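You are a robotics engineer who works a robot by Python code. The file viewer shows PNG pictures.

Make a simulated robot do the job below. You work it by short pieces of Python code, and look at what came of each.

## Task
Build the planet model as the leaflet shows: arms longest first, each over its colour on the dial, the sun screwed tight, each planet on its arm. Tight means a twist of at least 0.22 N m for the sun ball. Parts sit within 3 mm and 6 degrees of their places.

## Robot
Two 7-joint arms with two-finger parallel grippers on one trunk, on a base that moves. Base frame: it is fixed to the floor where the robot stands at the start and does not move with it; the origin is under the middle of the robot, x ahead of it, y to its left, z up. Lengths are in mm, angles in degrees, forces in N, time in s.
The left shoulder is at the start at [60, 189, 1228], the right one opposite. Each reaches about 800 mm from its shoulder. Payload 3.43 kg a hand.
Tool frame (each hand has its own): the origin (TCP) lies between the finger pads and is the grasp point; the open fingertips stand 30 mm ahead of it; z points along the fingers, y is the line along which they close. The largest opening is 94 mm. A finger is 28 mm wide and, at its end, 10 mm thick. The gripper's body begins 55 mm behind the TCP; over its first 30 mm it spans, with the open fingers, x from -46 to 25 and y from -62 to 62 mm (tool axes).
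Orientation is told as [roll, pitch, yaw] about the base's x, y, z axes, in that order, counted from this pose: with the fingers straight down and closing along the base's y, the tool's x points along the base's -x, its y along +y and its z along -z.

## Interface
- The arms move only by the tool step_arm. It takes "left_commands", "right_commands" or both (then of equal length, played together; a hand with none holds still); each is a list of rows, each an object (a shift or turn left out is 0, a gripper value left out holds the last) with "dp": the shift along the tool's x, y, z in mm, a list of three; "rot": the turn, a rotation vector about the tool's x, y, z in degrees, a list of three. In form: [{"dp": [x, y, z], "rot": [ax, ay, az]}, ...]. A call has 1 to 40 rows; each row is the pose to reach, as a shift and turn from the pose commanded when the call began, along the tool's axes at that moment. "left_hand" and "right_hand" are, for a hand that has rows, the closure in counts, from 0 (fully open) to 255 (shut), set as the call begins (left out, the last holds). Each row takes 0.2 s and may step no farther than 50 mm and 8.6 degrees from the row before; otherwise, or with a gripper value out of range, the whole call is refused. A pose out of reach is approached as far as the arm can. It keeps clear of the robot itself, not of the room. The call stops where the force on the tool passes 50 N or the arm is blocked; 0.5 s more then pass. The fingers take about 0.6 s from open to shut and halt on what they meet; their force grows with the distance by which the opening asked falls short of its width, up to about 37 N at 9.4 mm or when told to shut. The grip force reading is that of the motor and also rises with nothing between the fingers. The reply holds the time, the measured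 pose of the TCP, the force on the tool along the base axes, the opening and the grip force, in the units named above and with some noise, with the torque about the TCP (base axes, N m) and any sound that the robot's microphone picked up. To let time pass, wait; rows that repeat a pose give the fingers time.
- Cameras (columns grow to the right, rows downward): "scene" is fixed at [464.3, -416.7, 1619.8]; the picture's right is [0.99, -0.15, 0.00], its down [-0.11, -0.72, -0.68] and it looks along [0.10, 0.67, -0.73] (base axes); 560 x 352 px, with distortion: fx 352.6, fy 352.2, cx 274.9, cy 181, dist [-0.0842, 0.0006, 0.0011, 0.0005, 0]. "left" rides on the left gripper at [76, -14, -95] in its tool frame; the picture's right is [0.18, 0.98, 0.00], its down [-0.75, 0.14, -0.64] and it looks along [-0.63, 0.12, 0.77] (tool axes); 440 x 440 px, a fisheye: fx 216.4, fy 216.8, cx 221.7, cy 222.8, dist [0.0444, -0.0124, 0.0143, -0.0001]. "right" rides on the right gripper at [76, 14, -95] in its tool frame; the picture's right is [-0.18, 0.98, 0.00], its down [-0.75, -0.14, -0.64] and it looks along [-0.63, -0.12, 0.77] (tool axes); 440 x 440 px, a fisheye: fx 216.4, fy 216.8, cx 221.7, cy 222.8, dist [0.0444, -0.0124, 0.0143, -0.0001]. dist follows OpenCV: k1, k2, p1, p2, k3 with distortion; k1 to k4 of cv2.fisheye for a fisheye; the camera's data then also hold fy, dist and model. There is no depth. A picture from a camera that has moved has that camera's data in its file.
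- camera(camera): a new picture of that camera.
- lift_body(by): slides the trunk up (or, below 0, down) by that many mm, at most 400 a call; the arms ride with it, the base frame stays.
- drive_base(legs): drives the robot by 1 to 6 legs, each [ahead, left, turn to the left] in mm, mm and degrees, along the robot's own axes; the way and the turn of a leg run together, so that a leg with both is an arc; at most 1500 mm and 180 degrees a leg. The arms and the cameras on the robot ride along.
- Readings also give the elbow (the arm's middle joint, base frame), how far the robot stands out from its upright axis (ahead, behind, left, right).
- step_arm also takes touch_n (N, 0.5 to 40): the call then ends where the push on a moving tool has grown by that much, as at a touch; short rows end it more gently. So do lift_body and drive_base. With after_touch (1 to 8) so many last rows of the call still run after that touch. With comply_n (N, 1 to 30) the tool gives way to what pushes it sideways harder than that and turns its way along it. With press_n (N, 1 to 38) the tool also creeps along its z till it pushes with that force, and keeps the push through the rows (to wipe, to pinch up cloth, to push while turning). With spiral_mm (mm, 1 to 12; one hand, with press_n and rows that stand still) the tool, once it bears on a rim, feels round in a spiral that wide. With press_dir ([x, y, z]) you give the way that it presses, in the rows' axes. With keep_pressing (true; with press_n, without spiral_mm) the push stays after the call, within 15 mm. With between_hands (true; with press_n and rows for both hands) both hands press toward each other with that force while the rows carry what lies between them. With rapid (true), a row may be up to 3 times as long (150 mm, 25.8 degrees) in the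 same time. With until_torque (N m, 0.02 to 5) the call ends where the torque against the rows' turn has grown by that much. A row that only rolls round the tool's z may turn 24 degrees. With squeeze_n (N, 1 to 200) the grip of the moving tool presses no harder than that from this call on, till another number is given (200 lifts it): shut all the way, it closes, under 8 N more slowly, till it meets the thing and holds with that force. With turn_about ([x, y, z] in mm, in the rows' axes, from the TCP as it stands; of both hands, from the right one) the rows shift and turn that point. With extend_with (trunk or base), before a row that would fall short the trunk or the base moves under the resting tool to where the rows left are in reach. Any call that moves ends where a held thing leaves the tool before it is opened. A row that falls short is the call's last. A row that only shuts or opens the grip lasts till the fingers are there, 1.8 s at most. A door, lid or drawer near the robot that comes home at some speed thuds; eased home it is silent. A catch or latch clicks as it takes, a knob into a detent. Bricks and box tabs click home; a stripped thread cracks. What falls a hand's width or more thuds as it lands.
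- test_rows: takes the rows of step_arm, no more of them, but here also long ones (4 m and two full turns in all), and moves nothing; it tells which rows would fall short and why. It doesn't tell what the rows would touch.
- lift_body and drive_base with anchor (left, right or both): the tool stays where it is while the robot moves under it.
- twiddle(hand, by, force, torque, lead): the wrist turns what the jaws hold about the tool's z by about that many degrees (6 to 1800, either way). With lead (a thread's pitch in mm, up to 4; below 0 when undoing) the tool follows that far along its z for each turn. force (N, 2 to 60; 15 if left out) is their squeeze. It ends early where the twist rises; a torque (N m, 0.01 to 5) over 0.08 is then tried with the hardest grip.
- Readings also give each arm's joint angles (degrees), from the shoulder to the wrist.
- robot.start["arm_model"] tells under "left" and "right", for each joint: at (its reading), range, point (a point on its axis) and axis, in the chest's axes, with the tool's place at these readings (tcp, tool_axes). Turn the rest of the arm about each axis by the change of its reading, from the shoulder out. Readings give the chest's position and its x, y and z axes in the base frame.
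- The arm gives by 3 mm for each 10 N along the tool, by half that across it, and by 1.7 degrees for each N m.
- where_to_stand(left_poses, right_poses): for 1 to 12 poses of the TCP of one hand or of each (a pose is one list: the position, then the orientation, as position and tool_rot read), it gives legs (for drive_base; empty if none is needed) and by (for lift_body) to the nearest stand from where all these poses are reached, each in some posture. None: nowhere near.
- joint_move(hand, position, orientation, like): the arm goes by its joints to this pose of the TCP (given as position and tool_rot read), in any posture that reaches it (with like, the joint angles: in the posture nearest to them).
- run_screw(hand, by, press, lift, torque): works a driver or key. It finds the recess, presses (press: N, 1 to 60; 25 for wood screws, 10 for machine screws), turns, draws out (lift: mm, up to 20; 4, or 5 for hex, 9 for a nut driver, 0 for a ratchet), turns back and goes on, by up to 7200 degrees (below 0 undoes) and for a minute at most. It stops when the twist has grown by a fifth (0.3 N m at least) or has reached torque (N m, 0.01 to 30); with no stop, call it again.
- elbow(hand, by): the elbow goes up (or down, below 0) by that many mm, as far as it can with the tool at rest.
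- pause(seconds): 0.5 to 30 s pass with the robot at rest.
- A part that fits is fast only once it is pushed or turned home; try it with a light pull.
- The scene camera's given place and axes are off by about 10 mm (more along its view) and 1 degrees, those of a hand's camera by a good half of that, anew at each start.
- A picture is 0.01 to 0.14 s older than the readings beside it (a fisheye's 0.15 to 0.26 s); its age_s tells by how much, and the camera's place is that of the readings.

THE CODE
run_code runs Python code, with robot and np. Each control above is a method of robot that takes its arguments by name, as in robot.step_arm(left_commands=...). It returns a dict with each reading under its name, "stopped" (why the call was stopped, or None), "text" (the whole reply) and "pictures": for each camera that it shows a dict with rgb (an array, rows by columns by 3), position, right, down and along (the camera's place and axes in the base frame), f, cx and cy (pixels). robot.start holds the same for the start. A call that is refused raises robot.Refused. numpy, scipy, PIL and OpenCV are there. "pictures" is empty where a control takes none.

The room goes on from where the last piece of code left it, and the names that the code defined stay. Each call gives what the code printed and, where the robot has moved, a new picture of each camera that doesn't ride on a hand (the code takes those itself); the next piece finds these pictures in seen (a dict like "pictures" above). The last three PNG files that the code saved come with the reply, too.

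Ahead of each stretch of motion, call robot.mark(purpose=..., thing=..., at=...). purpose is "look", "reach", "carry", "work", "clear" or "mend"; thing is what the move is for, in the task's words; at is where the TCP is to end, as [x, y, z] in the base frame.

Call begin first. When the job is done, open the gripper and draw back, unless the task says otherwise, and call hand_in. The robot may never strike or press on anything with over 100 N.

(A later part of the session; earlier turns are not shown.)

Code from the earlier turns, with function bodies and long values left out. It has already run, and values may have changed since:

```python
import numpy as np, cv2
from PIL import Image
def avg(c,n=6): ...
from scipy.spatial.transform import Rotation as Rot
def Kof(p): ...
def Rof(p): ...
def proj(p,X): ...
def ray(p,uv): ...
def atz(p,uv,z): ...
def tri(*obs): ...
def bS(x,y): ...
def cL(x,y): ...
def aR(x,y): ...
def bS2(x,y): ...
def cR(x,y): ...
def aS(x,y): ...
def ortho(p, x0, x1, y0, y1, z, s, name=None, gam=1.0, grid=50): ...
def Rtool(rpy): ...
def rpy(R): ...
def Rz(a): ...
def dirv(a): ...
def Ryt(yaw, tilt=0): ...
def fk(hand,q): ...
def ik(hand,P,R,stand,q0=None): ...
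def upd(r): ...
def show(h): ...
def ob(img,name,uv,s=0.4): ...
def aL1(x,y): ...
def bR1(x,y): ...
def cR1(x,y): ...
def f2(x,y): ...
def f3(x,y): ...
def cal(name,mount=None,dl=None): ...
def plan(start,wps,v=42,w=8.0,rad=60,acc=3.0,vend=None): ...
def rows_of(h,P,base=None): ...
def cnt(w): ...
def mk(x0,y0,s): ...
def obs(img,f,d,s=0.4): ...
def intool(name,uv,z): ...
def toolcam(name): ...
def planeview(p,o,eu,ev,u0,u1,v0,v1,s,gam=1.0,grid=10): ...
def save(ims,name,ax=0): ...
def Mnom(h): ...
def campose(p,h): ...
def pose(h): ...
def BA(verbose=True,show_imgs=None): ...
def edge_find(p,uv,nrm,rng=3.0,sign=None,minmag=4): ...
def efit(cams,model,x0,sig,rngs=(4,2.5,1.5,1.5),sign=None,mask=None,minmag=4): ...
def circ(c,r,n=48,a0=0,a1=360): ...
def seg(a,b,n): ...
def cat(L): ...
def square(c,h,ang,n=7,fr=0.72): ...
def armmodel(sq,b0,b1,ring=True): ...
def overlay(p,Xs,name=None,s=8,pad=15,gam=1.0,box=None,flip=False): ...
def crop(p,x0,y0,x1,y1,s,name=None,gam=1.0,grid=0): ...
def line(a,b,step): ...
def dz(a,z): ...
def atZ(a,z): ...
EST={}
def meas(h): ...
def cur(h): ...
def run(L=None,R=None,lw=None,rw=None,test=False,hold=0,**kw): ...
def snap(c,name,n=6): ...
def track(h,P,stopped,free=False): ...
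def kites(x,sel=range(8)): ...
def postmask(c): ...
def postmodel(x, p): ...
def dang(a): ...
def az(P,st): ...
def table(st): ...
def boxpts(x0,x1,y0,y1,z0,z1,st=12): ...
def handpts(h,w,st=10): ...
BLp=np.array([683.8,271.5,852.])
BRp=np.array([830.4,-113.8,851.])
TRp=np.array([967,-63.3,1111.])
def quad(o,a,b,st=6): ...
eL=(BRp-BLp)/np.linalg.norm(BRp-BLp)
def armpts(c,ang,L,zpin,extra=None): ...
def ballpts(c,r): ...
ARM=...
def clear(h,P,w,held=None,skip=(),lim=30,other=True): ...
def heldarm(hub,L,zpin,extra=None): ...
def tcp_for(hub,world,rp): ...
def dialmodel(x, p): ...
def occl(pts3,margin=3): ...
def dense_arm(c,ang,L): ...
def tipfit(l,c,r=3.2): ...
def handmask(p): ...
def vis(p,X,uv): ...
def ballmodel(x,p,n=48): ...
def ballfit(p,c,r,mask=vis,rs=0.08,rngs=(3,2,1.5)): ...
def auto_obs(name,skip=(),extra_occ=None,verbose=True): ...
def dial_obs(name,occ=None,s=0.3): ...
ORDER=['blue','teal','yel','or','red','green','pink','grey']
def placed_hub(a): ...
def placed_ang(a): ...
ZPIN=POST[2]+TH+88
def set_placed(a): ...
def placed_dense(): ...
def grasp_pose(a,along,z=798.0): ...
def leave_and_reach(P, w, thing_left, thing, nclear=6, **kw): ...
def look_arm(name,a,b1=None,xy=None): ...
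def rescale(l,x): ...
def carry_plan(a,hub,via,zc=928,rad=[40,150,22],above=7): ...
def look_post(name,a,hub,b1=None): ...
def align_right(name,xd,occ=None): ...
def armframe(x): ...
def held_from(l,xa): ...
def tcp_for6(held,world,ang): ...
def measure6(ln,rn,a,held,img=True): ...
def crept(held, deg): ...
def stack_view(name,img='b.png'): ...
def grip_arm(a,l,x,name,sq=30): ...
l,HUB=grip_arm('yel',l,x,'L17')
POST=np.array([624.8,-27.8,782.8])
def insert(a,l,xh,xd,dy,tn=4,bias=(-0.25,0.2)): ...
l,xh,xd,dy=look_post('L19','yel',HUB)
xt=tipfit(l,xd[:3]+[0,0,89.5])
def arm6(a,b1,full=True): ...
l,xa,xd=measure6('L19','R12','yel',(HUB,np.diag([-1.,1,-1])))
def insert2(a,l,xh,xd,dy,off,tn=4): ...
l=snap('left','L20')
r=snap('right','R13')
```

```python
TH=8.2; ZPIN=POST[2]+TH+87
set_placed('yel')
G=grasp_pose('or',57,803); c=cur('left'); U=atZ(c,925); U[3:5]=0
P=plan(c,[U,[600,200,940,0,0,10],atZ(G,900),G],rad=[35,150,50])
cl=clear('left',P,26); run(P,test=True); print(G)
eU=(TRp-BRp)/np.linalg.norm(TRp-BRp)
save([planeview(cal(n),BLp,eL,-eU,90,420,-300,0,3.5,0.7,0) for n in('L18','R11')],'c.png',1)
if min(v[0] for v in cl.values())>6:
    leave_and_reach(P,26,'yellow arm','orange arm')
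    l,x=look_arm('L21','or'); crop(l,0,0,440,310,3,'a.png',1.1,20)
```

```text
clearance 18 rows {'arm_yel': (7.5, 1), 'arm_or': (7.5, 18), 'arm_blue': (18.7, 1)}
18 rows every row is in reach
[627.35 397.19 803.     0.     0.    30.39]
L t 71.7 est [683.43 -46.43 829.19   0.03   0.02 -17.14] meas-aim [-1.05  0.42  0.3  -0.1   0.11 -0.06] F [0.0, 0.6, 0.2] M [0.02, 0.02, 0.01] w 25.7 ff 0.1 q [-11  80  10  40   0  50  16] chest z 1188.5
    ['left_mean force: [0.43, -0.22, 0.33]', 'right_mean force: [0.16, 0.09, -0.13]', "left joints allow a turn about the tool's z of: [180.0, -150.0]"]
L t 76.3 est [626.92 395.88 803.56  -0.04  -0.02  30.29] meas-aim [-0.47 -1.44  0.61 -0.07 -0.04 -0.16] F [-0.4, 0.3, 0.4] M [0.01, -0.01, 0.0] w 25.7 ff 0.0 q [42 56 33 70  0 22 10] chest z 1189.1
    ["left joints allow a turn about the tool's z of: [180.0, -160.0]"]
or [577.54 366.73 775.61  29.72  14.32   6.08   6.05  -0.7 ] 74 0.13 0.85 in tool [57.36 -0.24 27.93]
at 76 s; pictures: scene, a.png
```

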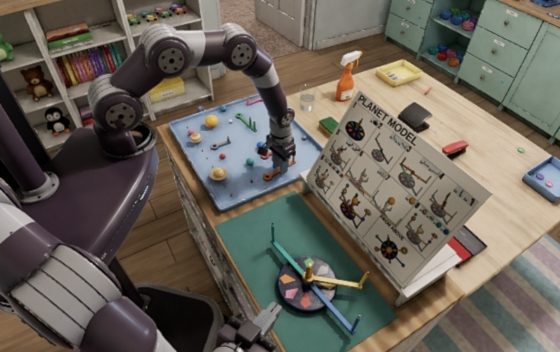

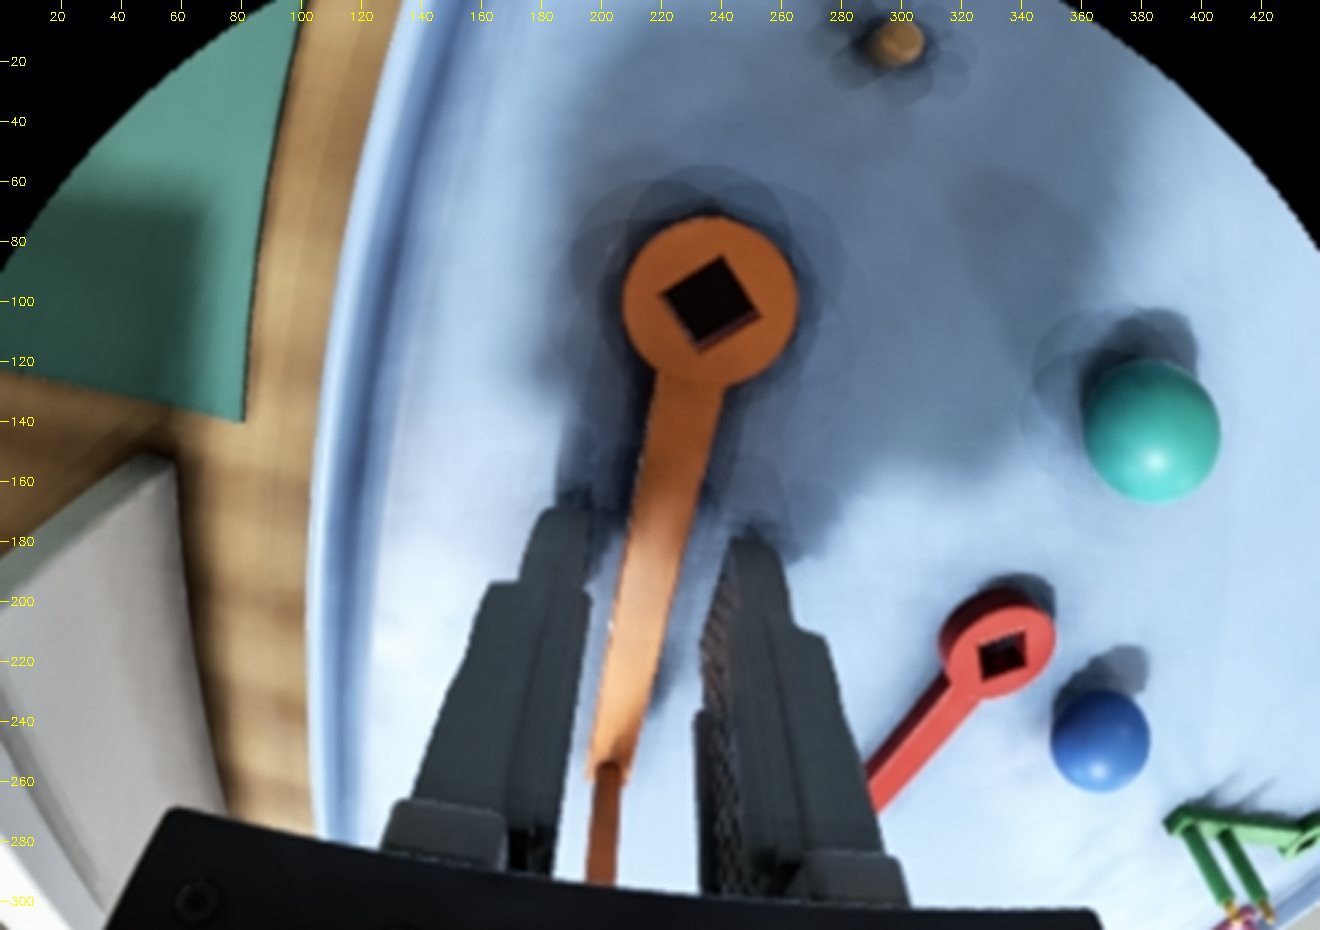

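```python
l,HUB=grip_arm('or',l,x,'L22')
POST=np.array([624.4,-27.8,783.0])
c=cur('left'); T=tcp_for(HUB,POST+[0,0,89.5+7+TH],[0,0,-197.5])
P=plan(c,[atZ(c,925),[530,190,940,0,0,-90],dz(T,24),T],rad=[40,150,22])
clear('left',P,11,heldarm(HUB,116,ZPIN-placed_hub('or')[2]),skip=['arm_or']); run(P,test=True)
Image.fromarray(planeview(cal('L18'),BLp,eL,-eU,90,420,-300,0,4,0.7,0)).save('a.png')
Image.fromarray(planeview(cal('R10'),BLp,eL,-eU,0,420,-300,0,4,0.7,0)).save('b.png')
```

```text
scaled hub in tool [57.39 -0.27 27.64]
corr [ 0.43 -0.75  0.    0.04  0.02 -0.57] expected touch 797.5807862758313
L t 78.1 est [627.84 395.41 795.92  -0.01   0.01  29.73] meas-aim [ 0.99  0.57  2.34 -0.02  0.04  0.02] F [-0.8, -0.3, 0.5] M [-0.01, 0.01, 0.01] w 25.7 ff 0.0 q [42 57 32 68  0 22 10] chest z 1189.1
    ["left joints allow a turn about the tool's z of: [180.0, -160.0]", "stopped in row 6 (left hand): the force on the tool changed by as much as was asked; the commanded pose now lies on the row's line, as far along as the tool got"]
L t 78.8 est [627.93 395.4  796.18   0.01   0.07  29.72] meas-aim [ 0.26 -0.05  0.78  0.04  0.18 -0.01] F [-0.2, 0.3, 1.9] M [-0.01, 0.0, 0.03] w 10.8 ff 29.2 q [42 57 32 68  0 22 10] chest z 1189.1
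    ['left_mean force: [-0.18, -0.1, 0.95]', 'right_mean force: [0.3, -0.01, 0.01]', "left joints allow a turn about the tool's z of: [180.0, -160.0]"]
[578.44 367.26 774.58  29.33  14.5    6.08   6.14  -0.7 ] 0.14 0.8 hub in tool [56.9   0.1  21.67] scaled [57.08 -0.01 20.52] yaw off -0.3953081396578568
clearance 34 rows {'post': (12.4, 34), 'arm_teal': (28.3, 26)}
34 rows left hand would fall short: row 27, 28, 29, 30, 31, 32, 33, 34 (row 27: joint 7 at its end (1 is at the shoulder); short by 4.0 mm and 58.0 degrees; another posture of the arm reaches the last pose; with extend_with the robot looks for a place from which the rows are in reach)
at 79 s; pictures: scene, a.png, b.png
```

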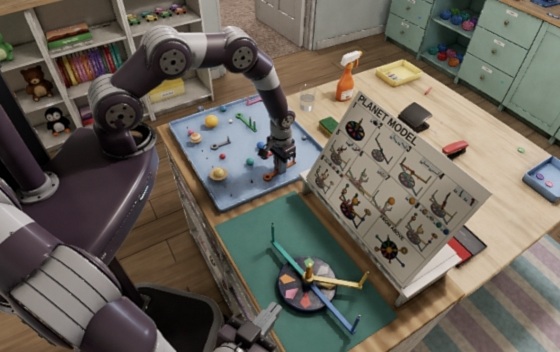

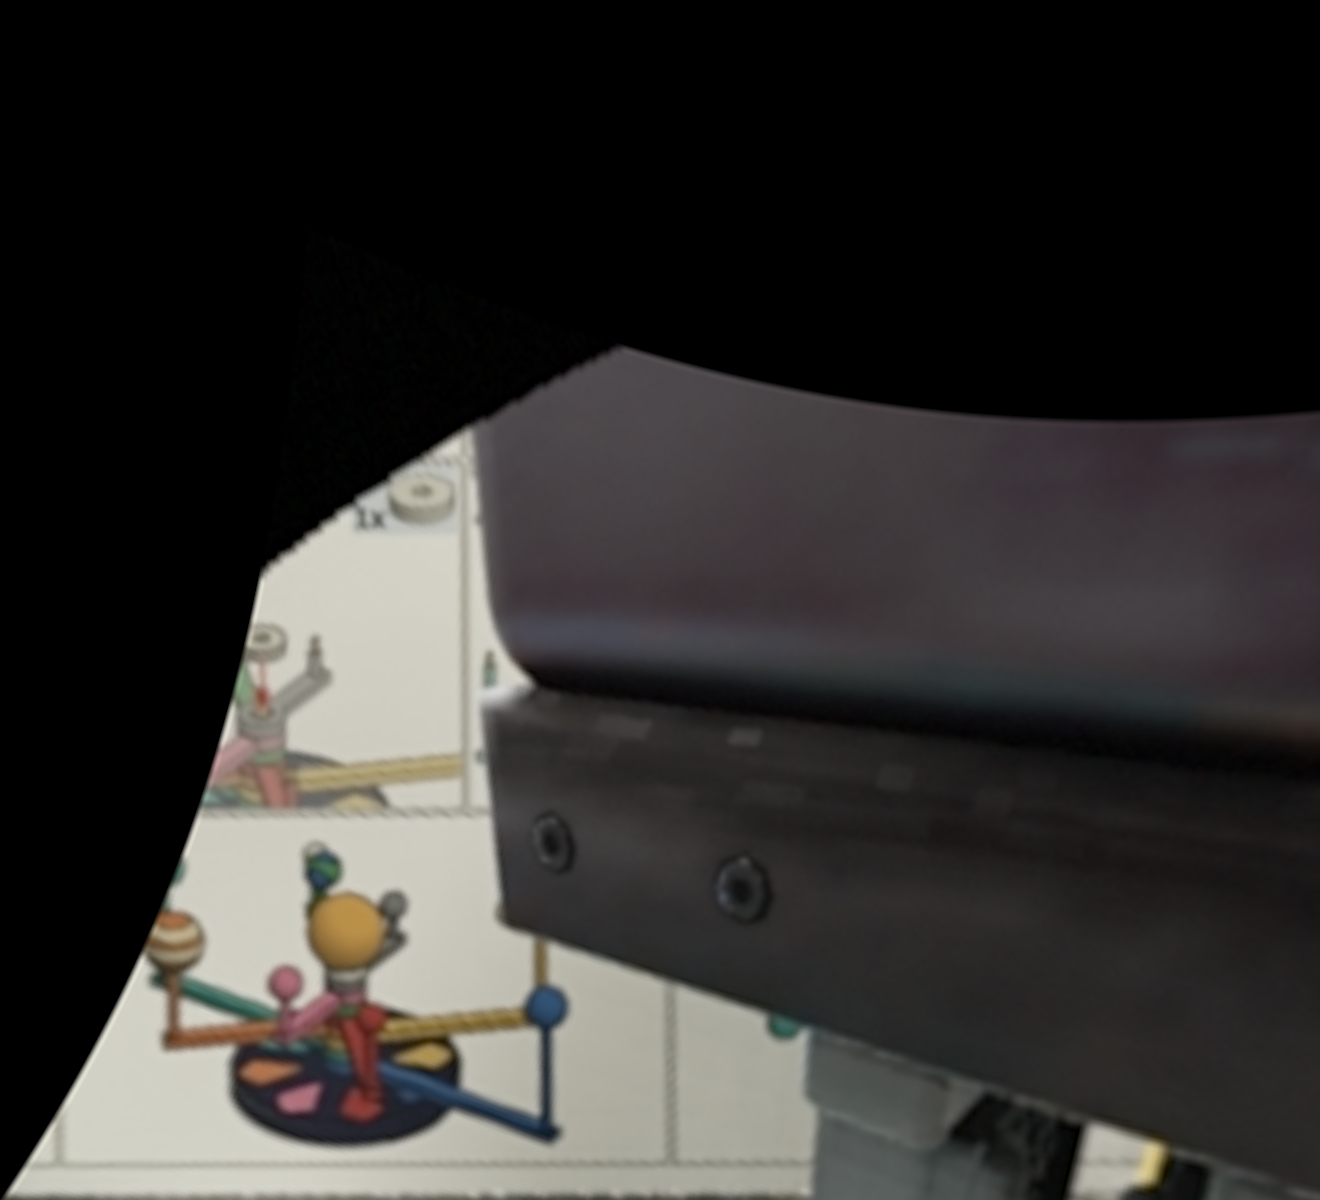

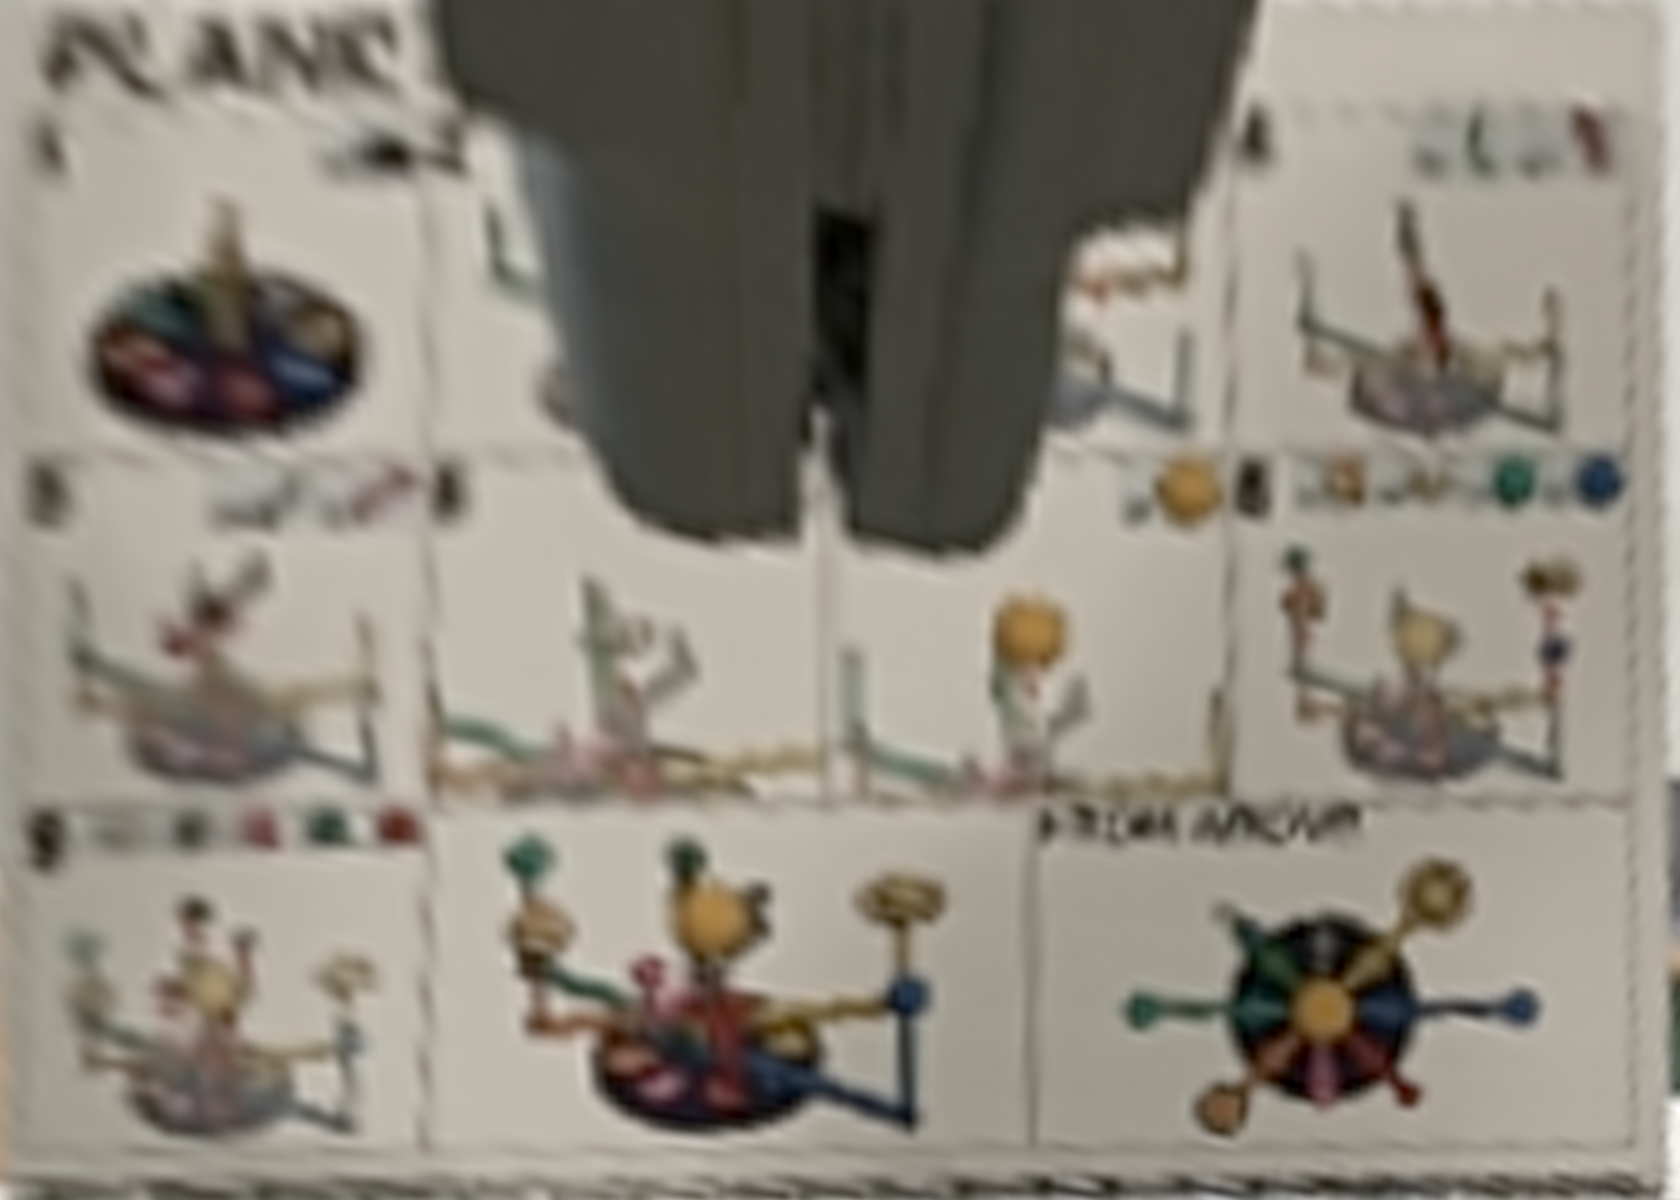

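```python
def rows_of(h,P,base=None):
    b=cur(h) if base is None else base; p0=b[:3]; R0_=Rtool(b[3:]); out=[]; prev=np.zeros(3)
    for x in P:
        v=np.degrees(Rot.from_matrix(R0_.T@Rtool(x[3:])).as_rotvec()); n=np.linalg.norm(v)
        if n>1e-6:
            alt=v*(1-360/n)
            if np.linalg.norm(alt-prev)<np.linalg.norm(v-prev): v=alt
        prev=v; out.append({'dp':(R0_.T@(x[:3]-p0)).round(3).tolist(),'rot':v.round(3).tolist()})
    return out
run(P,test=True)
STAND=(100,103.5,-22.5,1189)
print([int(round(x[5]-az(x,STAND))) for x in P])
```

```text
34 rows every row is in reach
[10, 10, 10, 10, 3, -3, -10, -16, -22, -28, -34, -40, -46, -51, -57, -62, -68, -73, -79, -84, -90, -96, -101, -107, -113, -119, -125, -132, -138, -144, -151, -157, -160, -160]
at 79 s; pictures: scene
```

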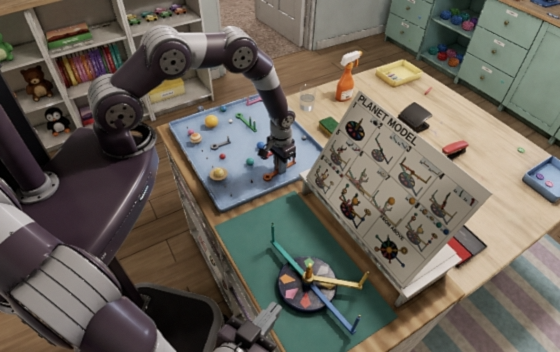

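```python
robot.mark(purpose='carry',thing='orange arm',at=[float(P[-1][0]),float(P[-1][1]),837])
run(P)
l,xh,xd,dy=look_post('L23','or',HUB)
r=snap('right','R14'); crop(r,130,10,370,220,5,'c.png',0.7,10);
```

```text
L t 86.5 est [ 571.16  -10.49  909.19    0.06   -0.05 -197.61] meas-aim [ 1.11  0.13  0.23  0.09 -0.08 -0.18] F [-0.9, 0.0, -0.6] M [0.01, 0.01, 0.0] w 10.8 ff 28.7 q [ -15   40   30   78    0   31 -160] chest z 1188.0
    ["left joints allow a turn about the tool's z of: [10.0, -330.0]"]
hub [ 625.46  -27.73  887.88 -198.07   14.54    6.17    6.     -0.7 ] 0.16 0.9 in tool [57.   -0.01 21.27]
dial [625.35 -27.46 783.65 -62.6 ] 116 0.07 1.0
offset [-0.11  0.27] yaw 0.47 hub top over dial 104.23
at 87 s; pictures: scene, a.png, b.png, c.png
```

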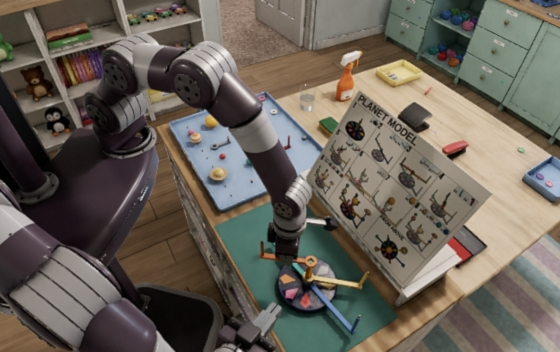

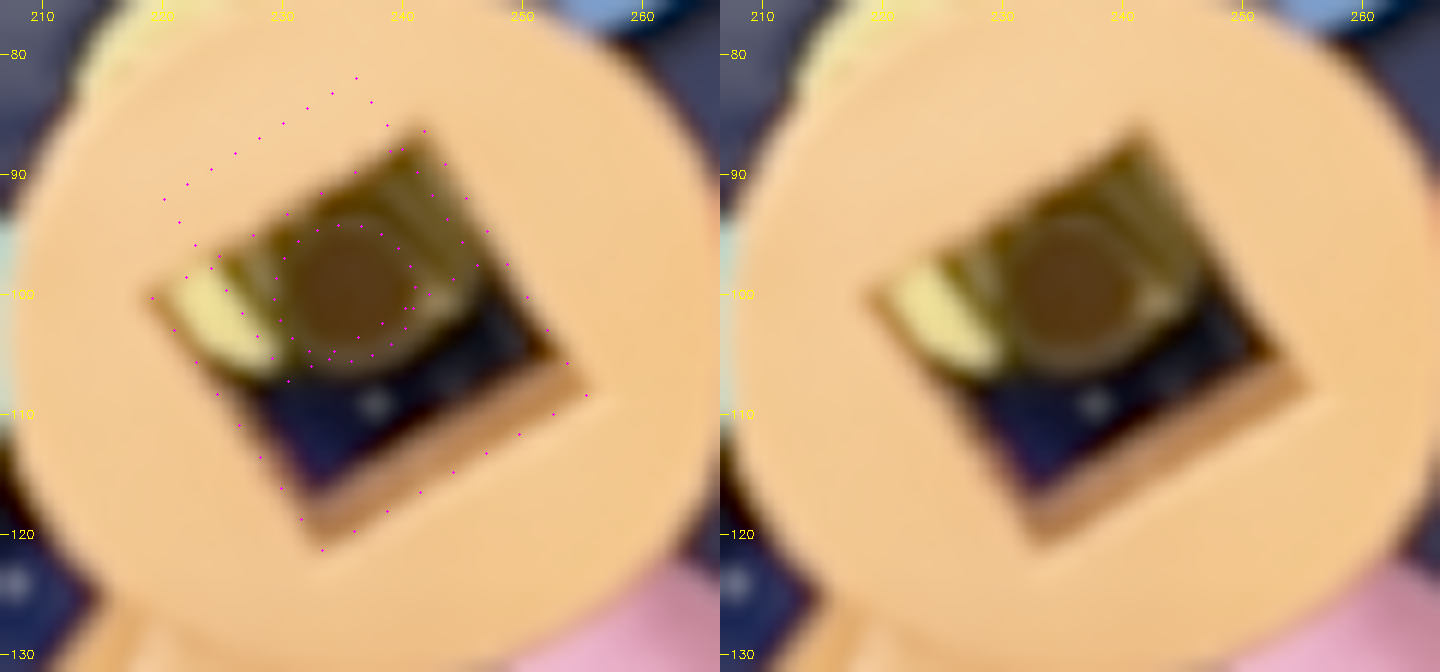

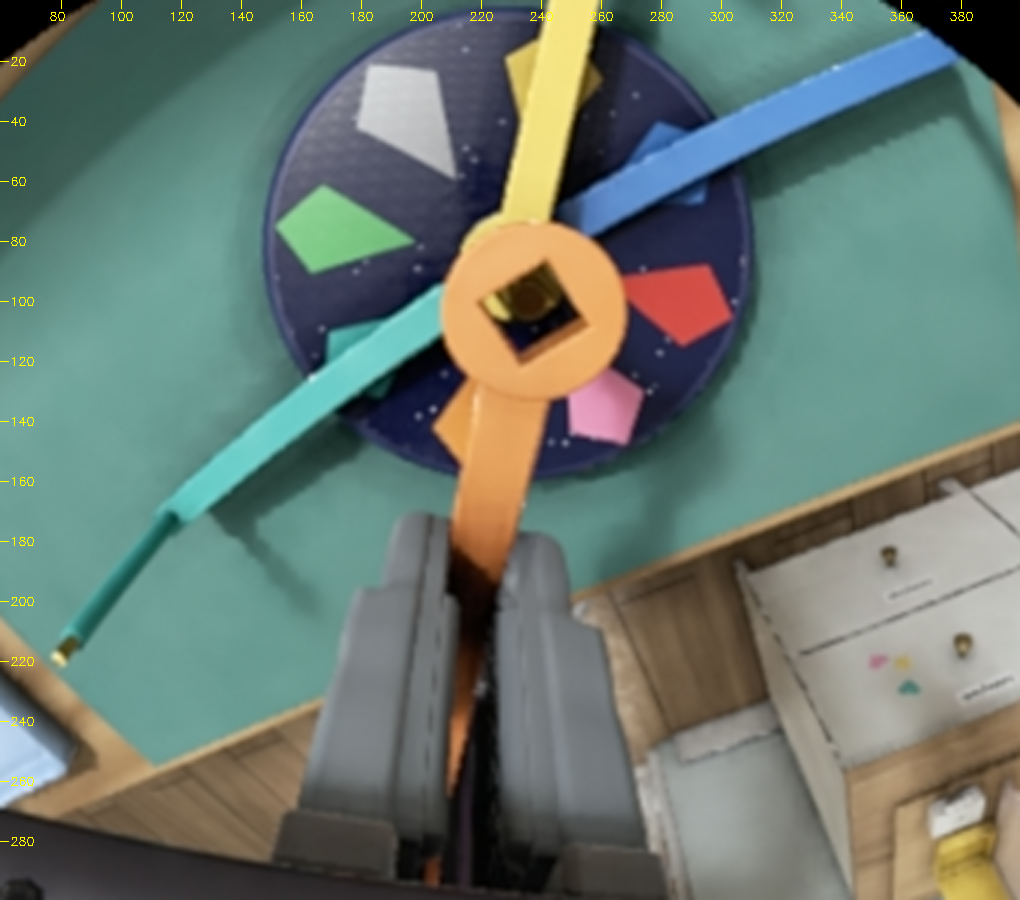

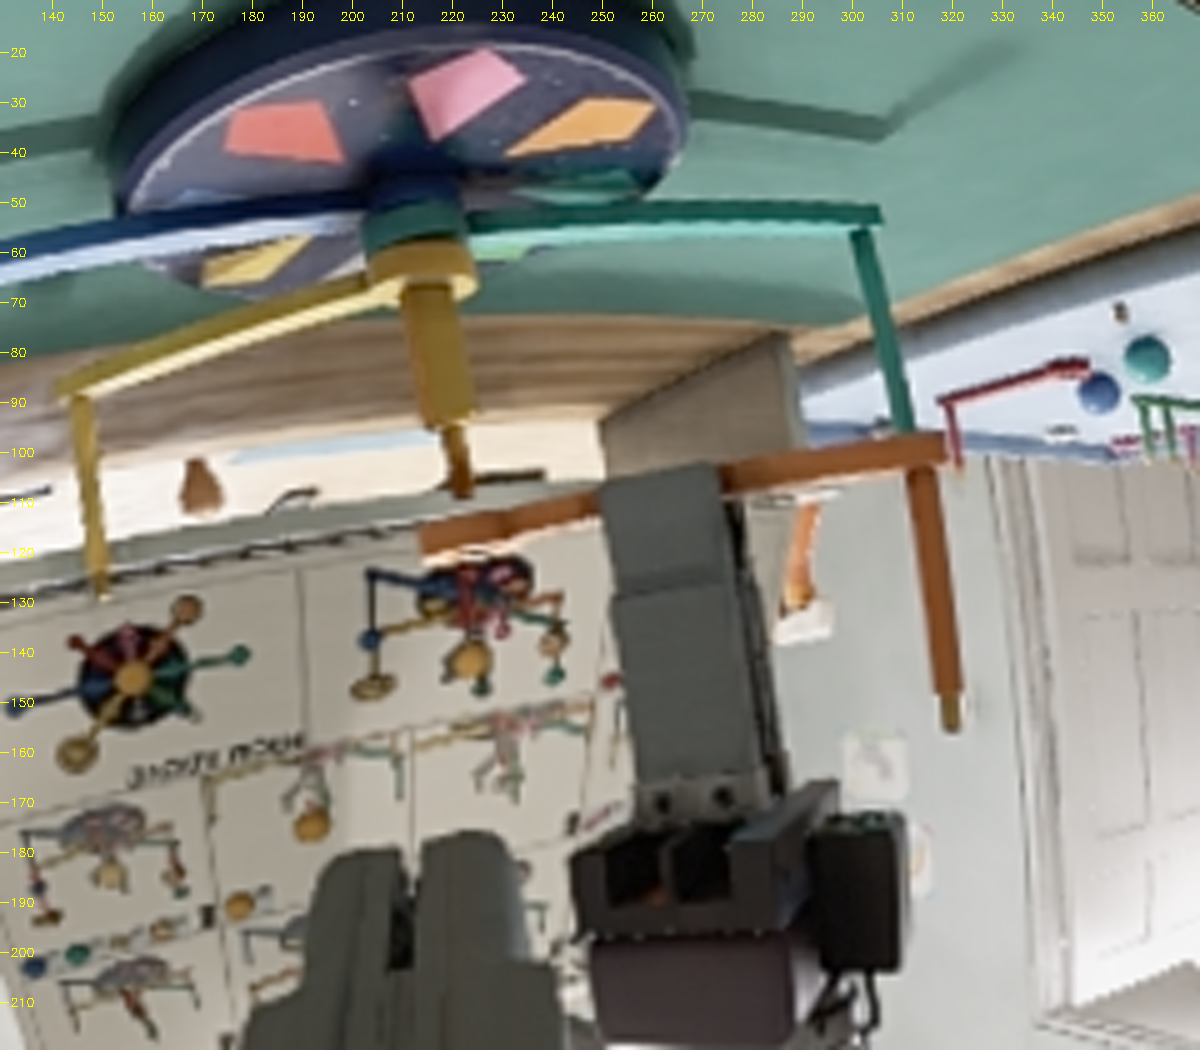

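```python
def insert(a,l,xh,xd,dy,tn=4,bias=(-0.15,0.15)):
    hub=l['Rt'].T@(xh[:3]-l['tcp']); c=cur('left'); tgt=xd[:2]+(l['Rt']@[bias[0],bias[1],0])[:2]
    A=tcp_for(hub,np.r_[tgt,xh[2]],[c[3],c[4],c[5]+(dy if abs(dy)>0.7 else 0)]); k=ORDER.index(a); drop=xh[2]-xd[2]-8.2*(k+1); print('corr',A-c,'drop',drop)
    P=[dz(A,-1),dz(A,-3.5)]+line(dz(A,-3.5),dz(A,-drop-3),5)
    run(P,touch_n=tn); d=c[2]-EST['left'][2]; print('went down',d,'of',drop); return drop-d
rest=insert('or',l,xh,xd,dy)
if rest>2.5:
    l,xh,xd,dy=look_post('L24','or',HUB); xt=tipfit(l,xd[:3]+[0,0,89.5]); print('tip',xt,xt[0][:2]-xh[:2])
r=snap('right','R15'); crop(r,150,10,340,160,7,'c.png',0.7,10);
```

```text
corr [-0.3   0.18  0.    0.    0.    0.  ] drop 71.42908896875447
L t 88.9 est [ 570.57  -10.51  879.69    0.06   -0.04 -197.65] meas-aim [-0.58 -0.39 44.92  0.01  0.03 -0.1 ] F [0.9, -0.9, 0.6] M [-0.04, -0.04, -0.02] w 10.8 ff 29.2 q [ -15   45   31   76    0   28 -160] chest z 1188.0
    ["left joints allow a turn about the tool's z of: [10.0, -330.0]", "stopped in row 10 (left hand): the force on the tool changed by as much as was asked; the commanded pose now lies on the row's line, as far along as the tool got"]
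went down 29.507143901506424 of 71.42908896875447
hub [ 624.84  -27.8   858.38 -198.     14.57    6.24    6.07   -0.7 ] 0.15 0.89 in tool [56.97 -0.   21.27]
dial [625.07 -27.75 783.46 -62.49] 126 0.09 1.0
offset [0.23 0.04] yaw 0.51 hub top over dial 74.92
tip (array([625.29, -27.39, 872.96,   3.15]), 0.22, 0.79) [0.45 0.41]
at 89 s; pictures: scene, a.png, b.png, c.png
```

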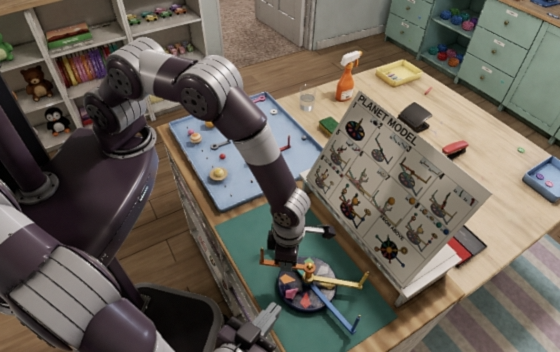

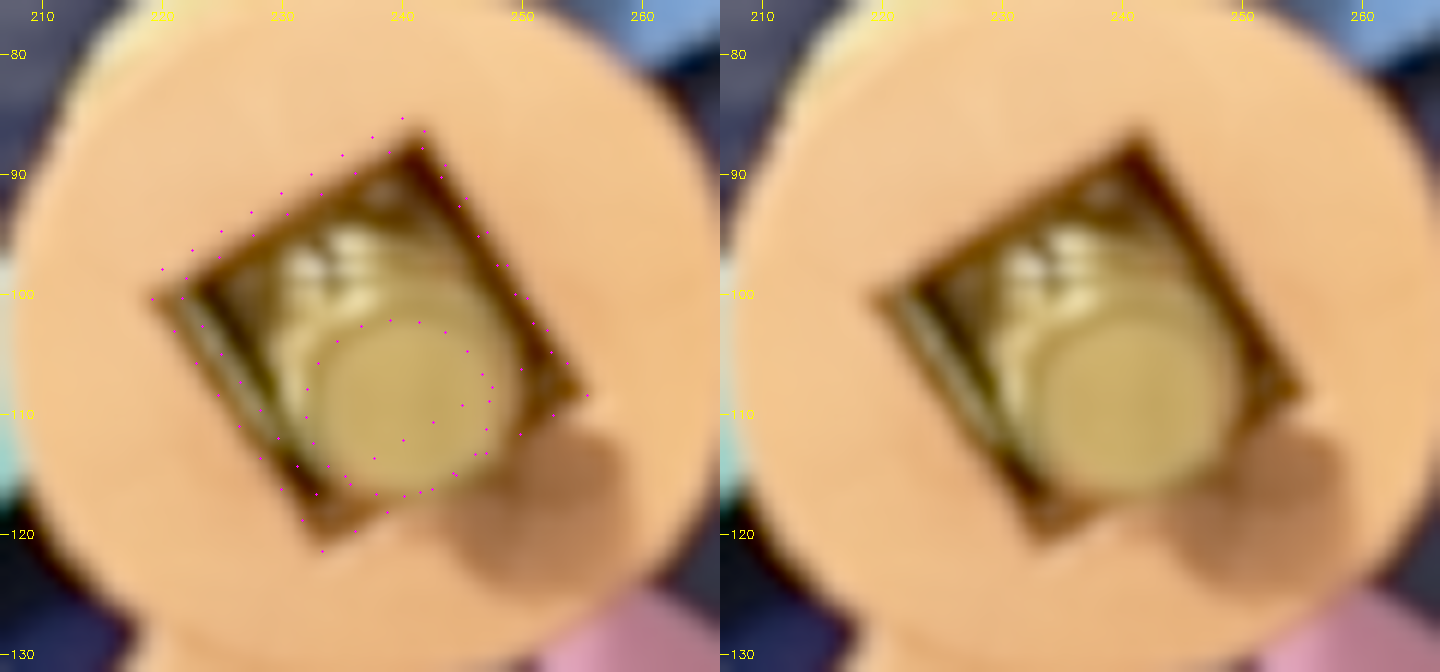

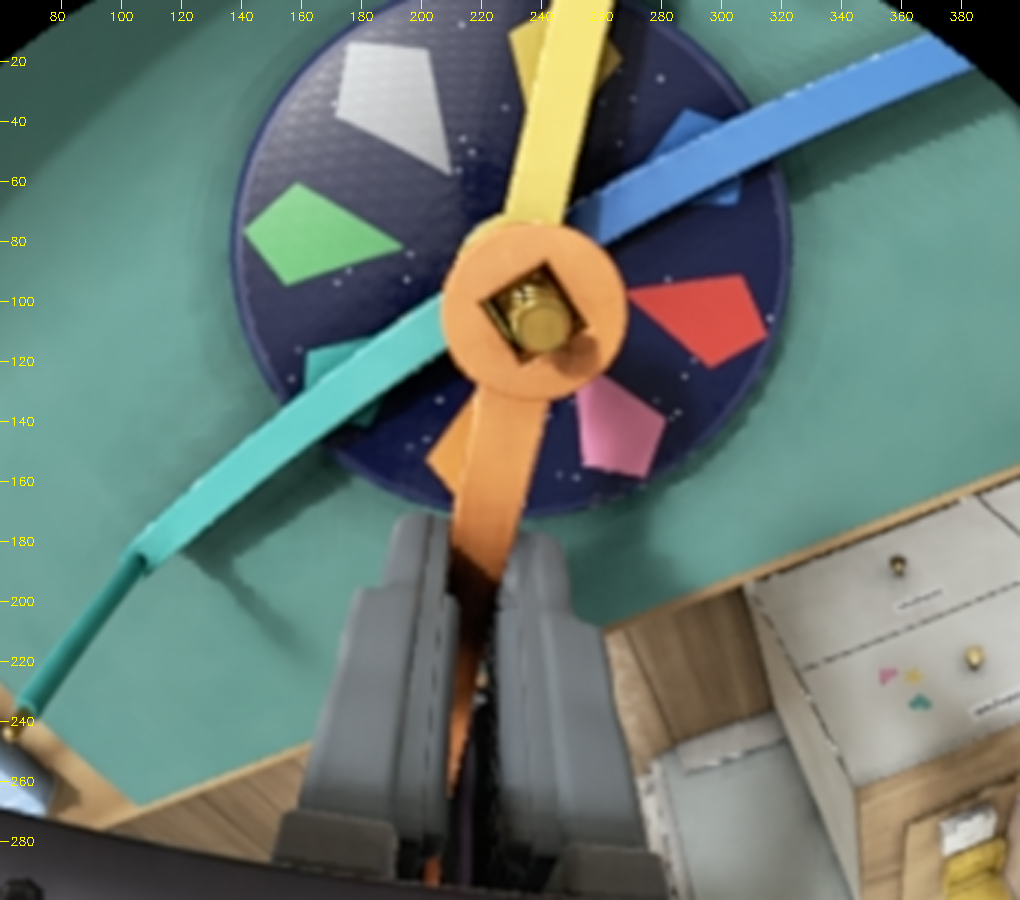

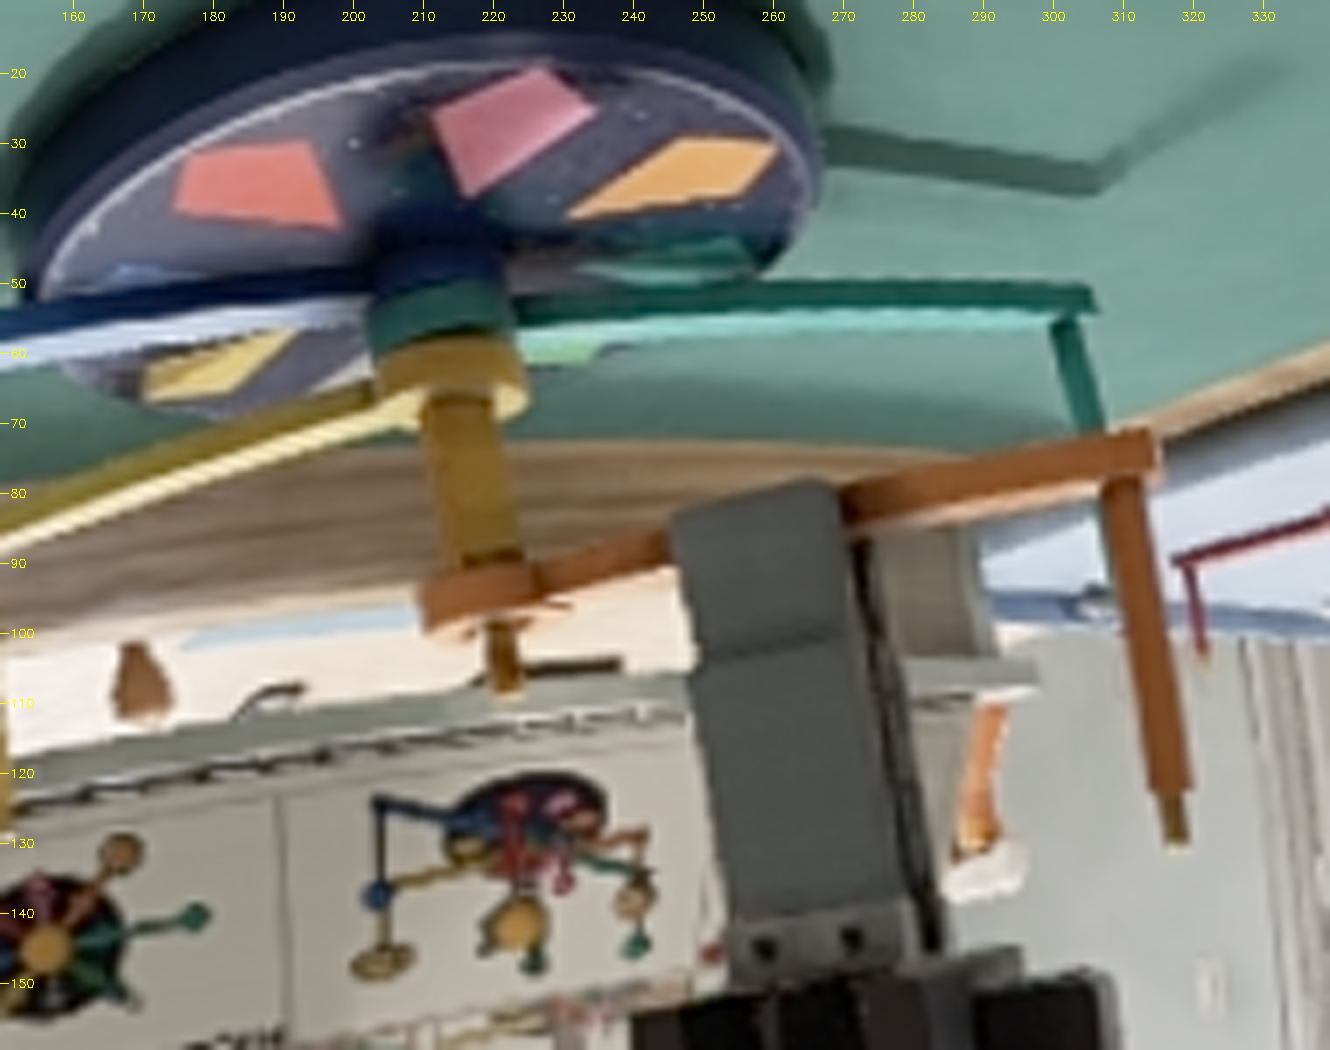

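```python
insert2('or',l,xh,xd,0,np.array([0.45,0.3]),tn=5)
r=snap('right','R16'); crop(r,150,10,340,160,7,'c.png',0.7,10);
```

```text
corr [0.45 0.3  0.   0.   0.   0.  ] drop 42.12278127523969
L t 92.2 est [ 570.89  -10.35  838.81    0.04   -0.02 -197.68] meas-aim [-0.33 -0.38  4.25 -0.06  0.06 -0.08] F [1.3, -2.2, 0.9] M [-0.08, -0.04, -0.1] w 10.8 ff 28.3 q [ -15   51   32   72    0   25 -160] chest z 1188.0
    ["left joints allow a turn about the tool's z of: [10.0, -330.0]", "stopped in row 13 (left hand): the force on the tool changed by as much as was asked; the commanded pose now lies on the row's line, as far along as the tool got"]
went down 40.874167061560684 of 42.12278127523969
at 92 s; pictures: scene, c.png
```

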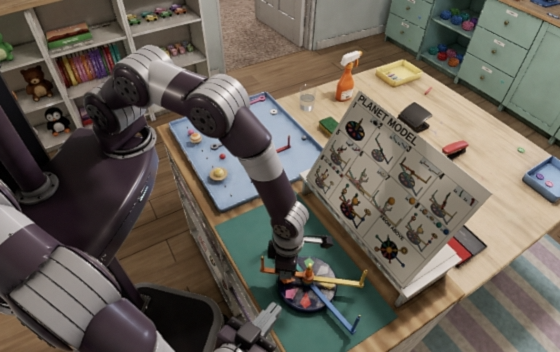

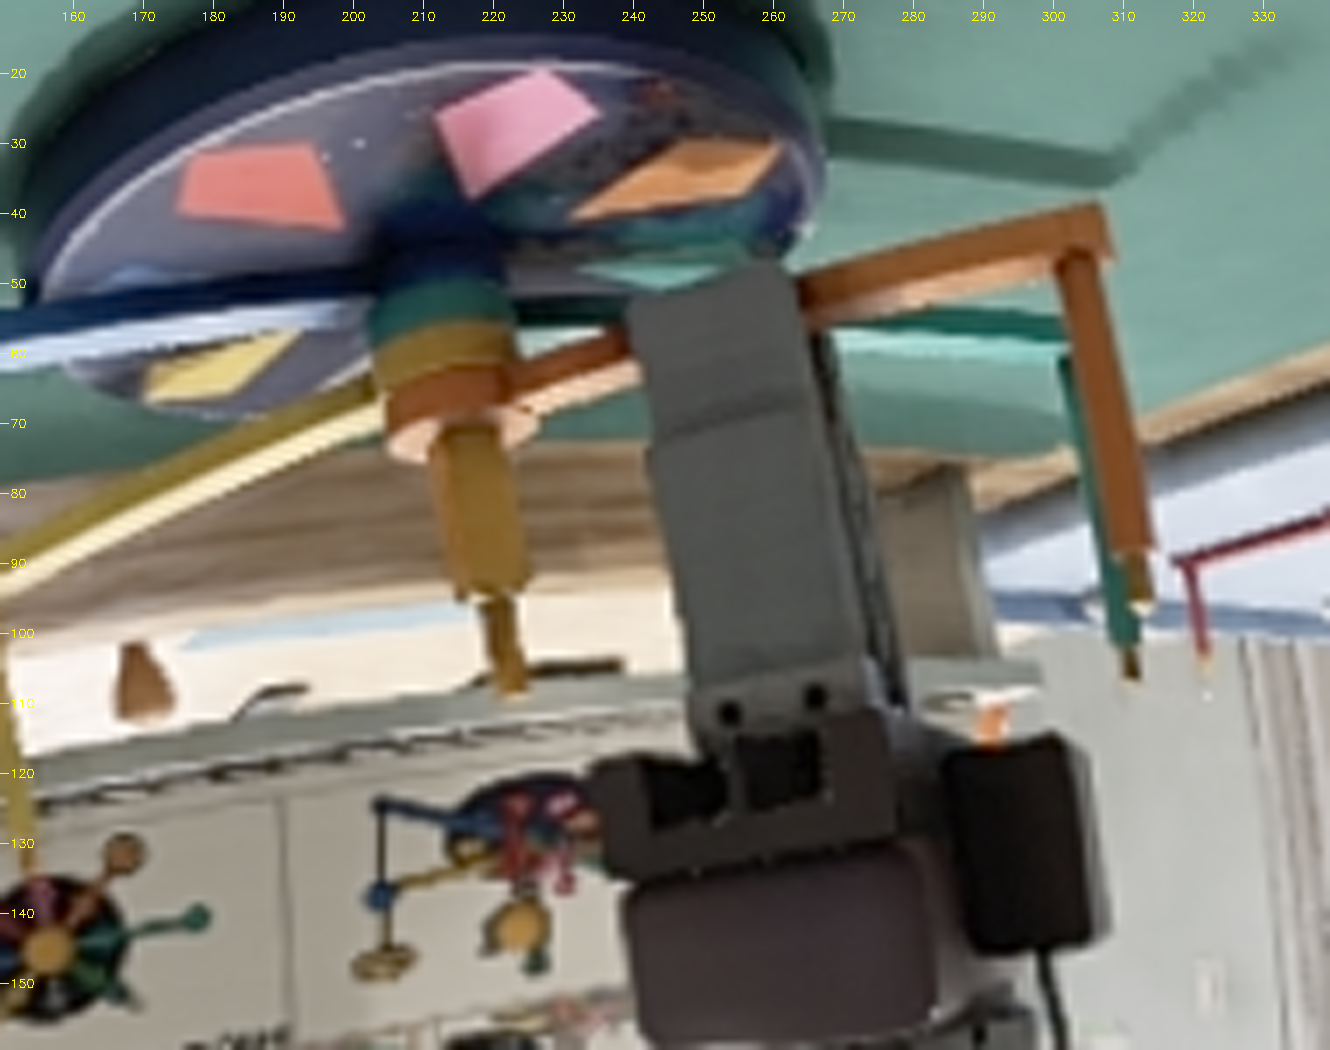

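```python
set_placed('or')
G=grasp_pose('red',47,803); c=cur('left'); U=atZ(c,925); U[3:5]=0
P=plan(c,[U,[560,220,935,0,0,-85],atZ(G,890),G],rad=[30,150,45])
cl=clear('left',P,26); run(P,test=True); print(G)
if min(v[0] for v in cl.values())>6:
    leave_and_reach(P,26,'orange arm','red arm')
    l,x=look_arm('L25','red'); crop(l,0,0,440,310,3,'a.png',1.1,20)
    r=stack_view('R17')
```

```text
clearance 34 rows {'arm_teal': (17.2, 1), 'arm_or': (7.0, 1), 'arm_red': (7.5, 34), 'nep': (19.0, 34)}
34 rows every row is in reach
[628.72 489.61 803.     0.     0.    20.72]
L t 92.8 est [ 570.98   -9.99  839.      0.06   -0.01 -197.54] meas-aim [0.33 1.33 0.69 0.07 0.   0.48] F [0.3, 0.4, 0.0] M [-0.02, -0.03, -0.02] w 25.9 ff 0.1 q [ -15   51   32   72    0   25 -160] chest z 1188.0
    ['left_mean force: [0.11, -1.07, 0.4]', 'right_mean force: [0.15, 0.02, -0.29]', "left joints allow a turn about the tool's z of: [10.0, -330.0]"]
L t 100.7 est [626.67 490.08 803.5    0.06  -0.08  20.65] meas-aim [-2.12  0.49  0.52  0.1  -0.14 -0.11] F [0.3, -0.2, 0.1] M [0.0, 0.0, -0.02] w 25.9 ff 0.0 q [ 53  62  27  61   0  29 -10] chest z 1188.3
    ["left joints allow a turn about the tool's z of: [160.0, -180.0]"]
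red [584.89 472.3  775.61  20.59  14.49   6.34   5.79  -0.7 ] 64 0.12 0.86 in tool [45.41 -1.94 27.82]
dial R [624.6  -27.62 784.29 -62.43] 94 0.08
at 101 s; pictures: scene, a.png, b.png
```

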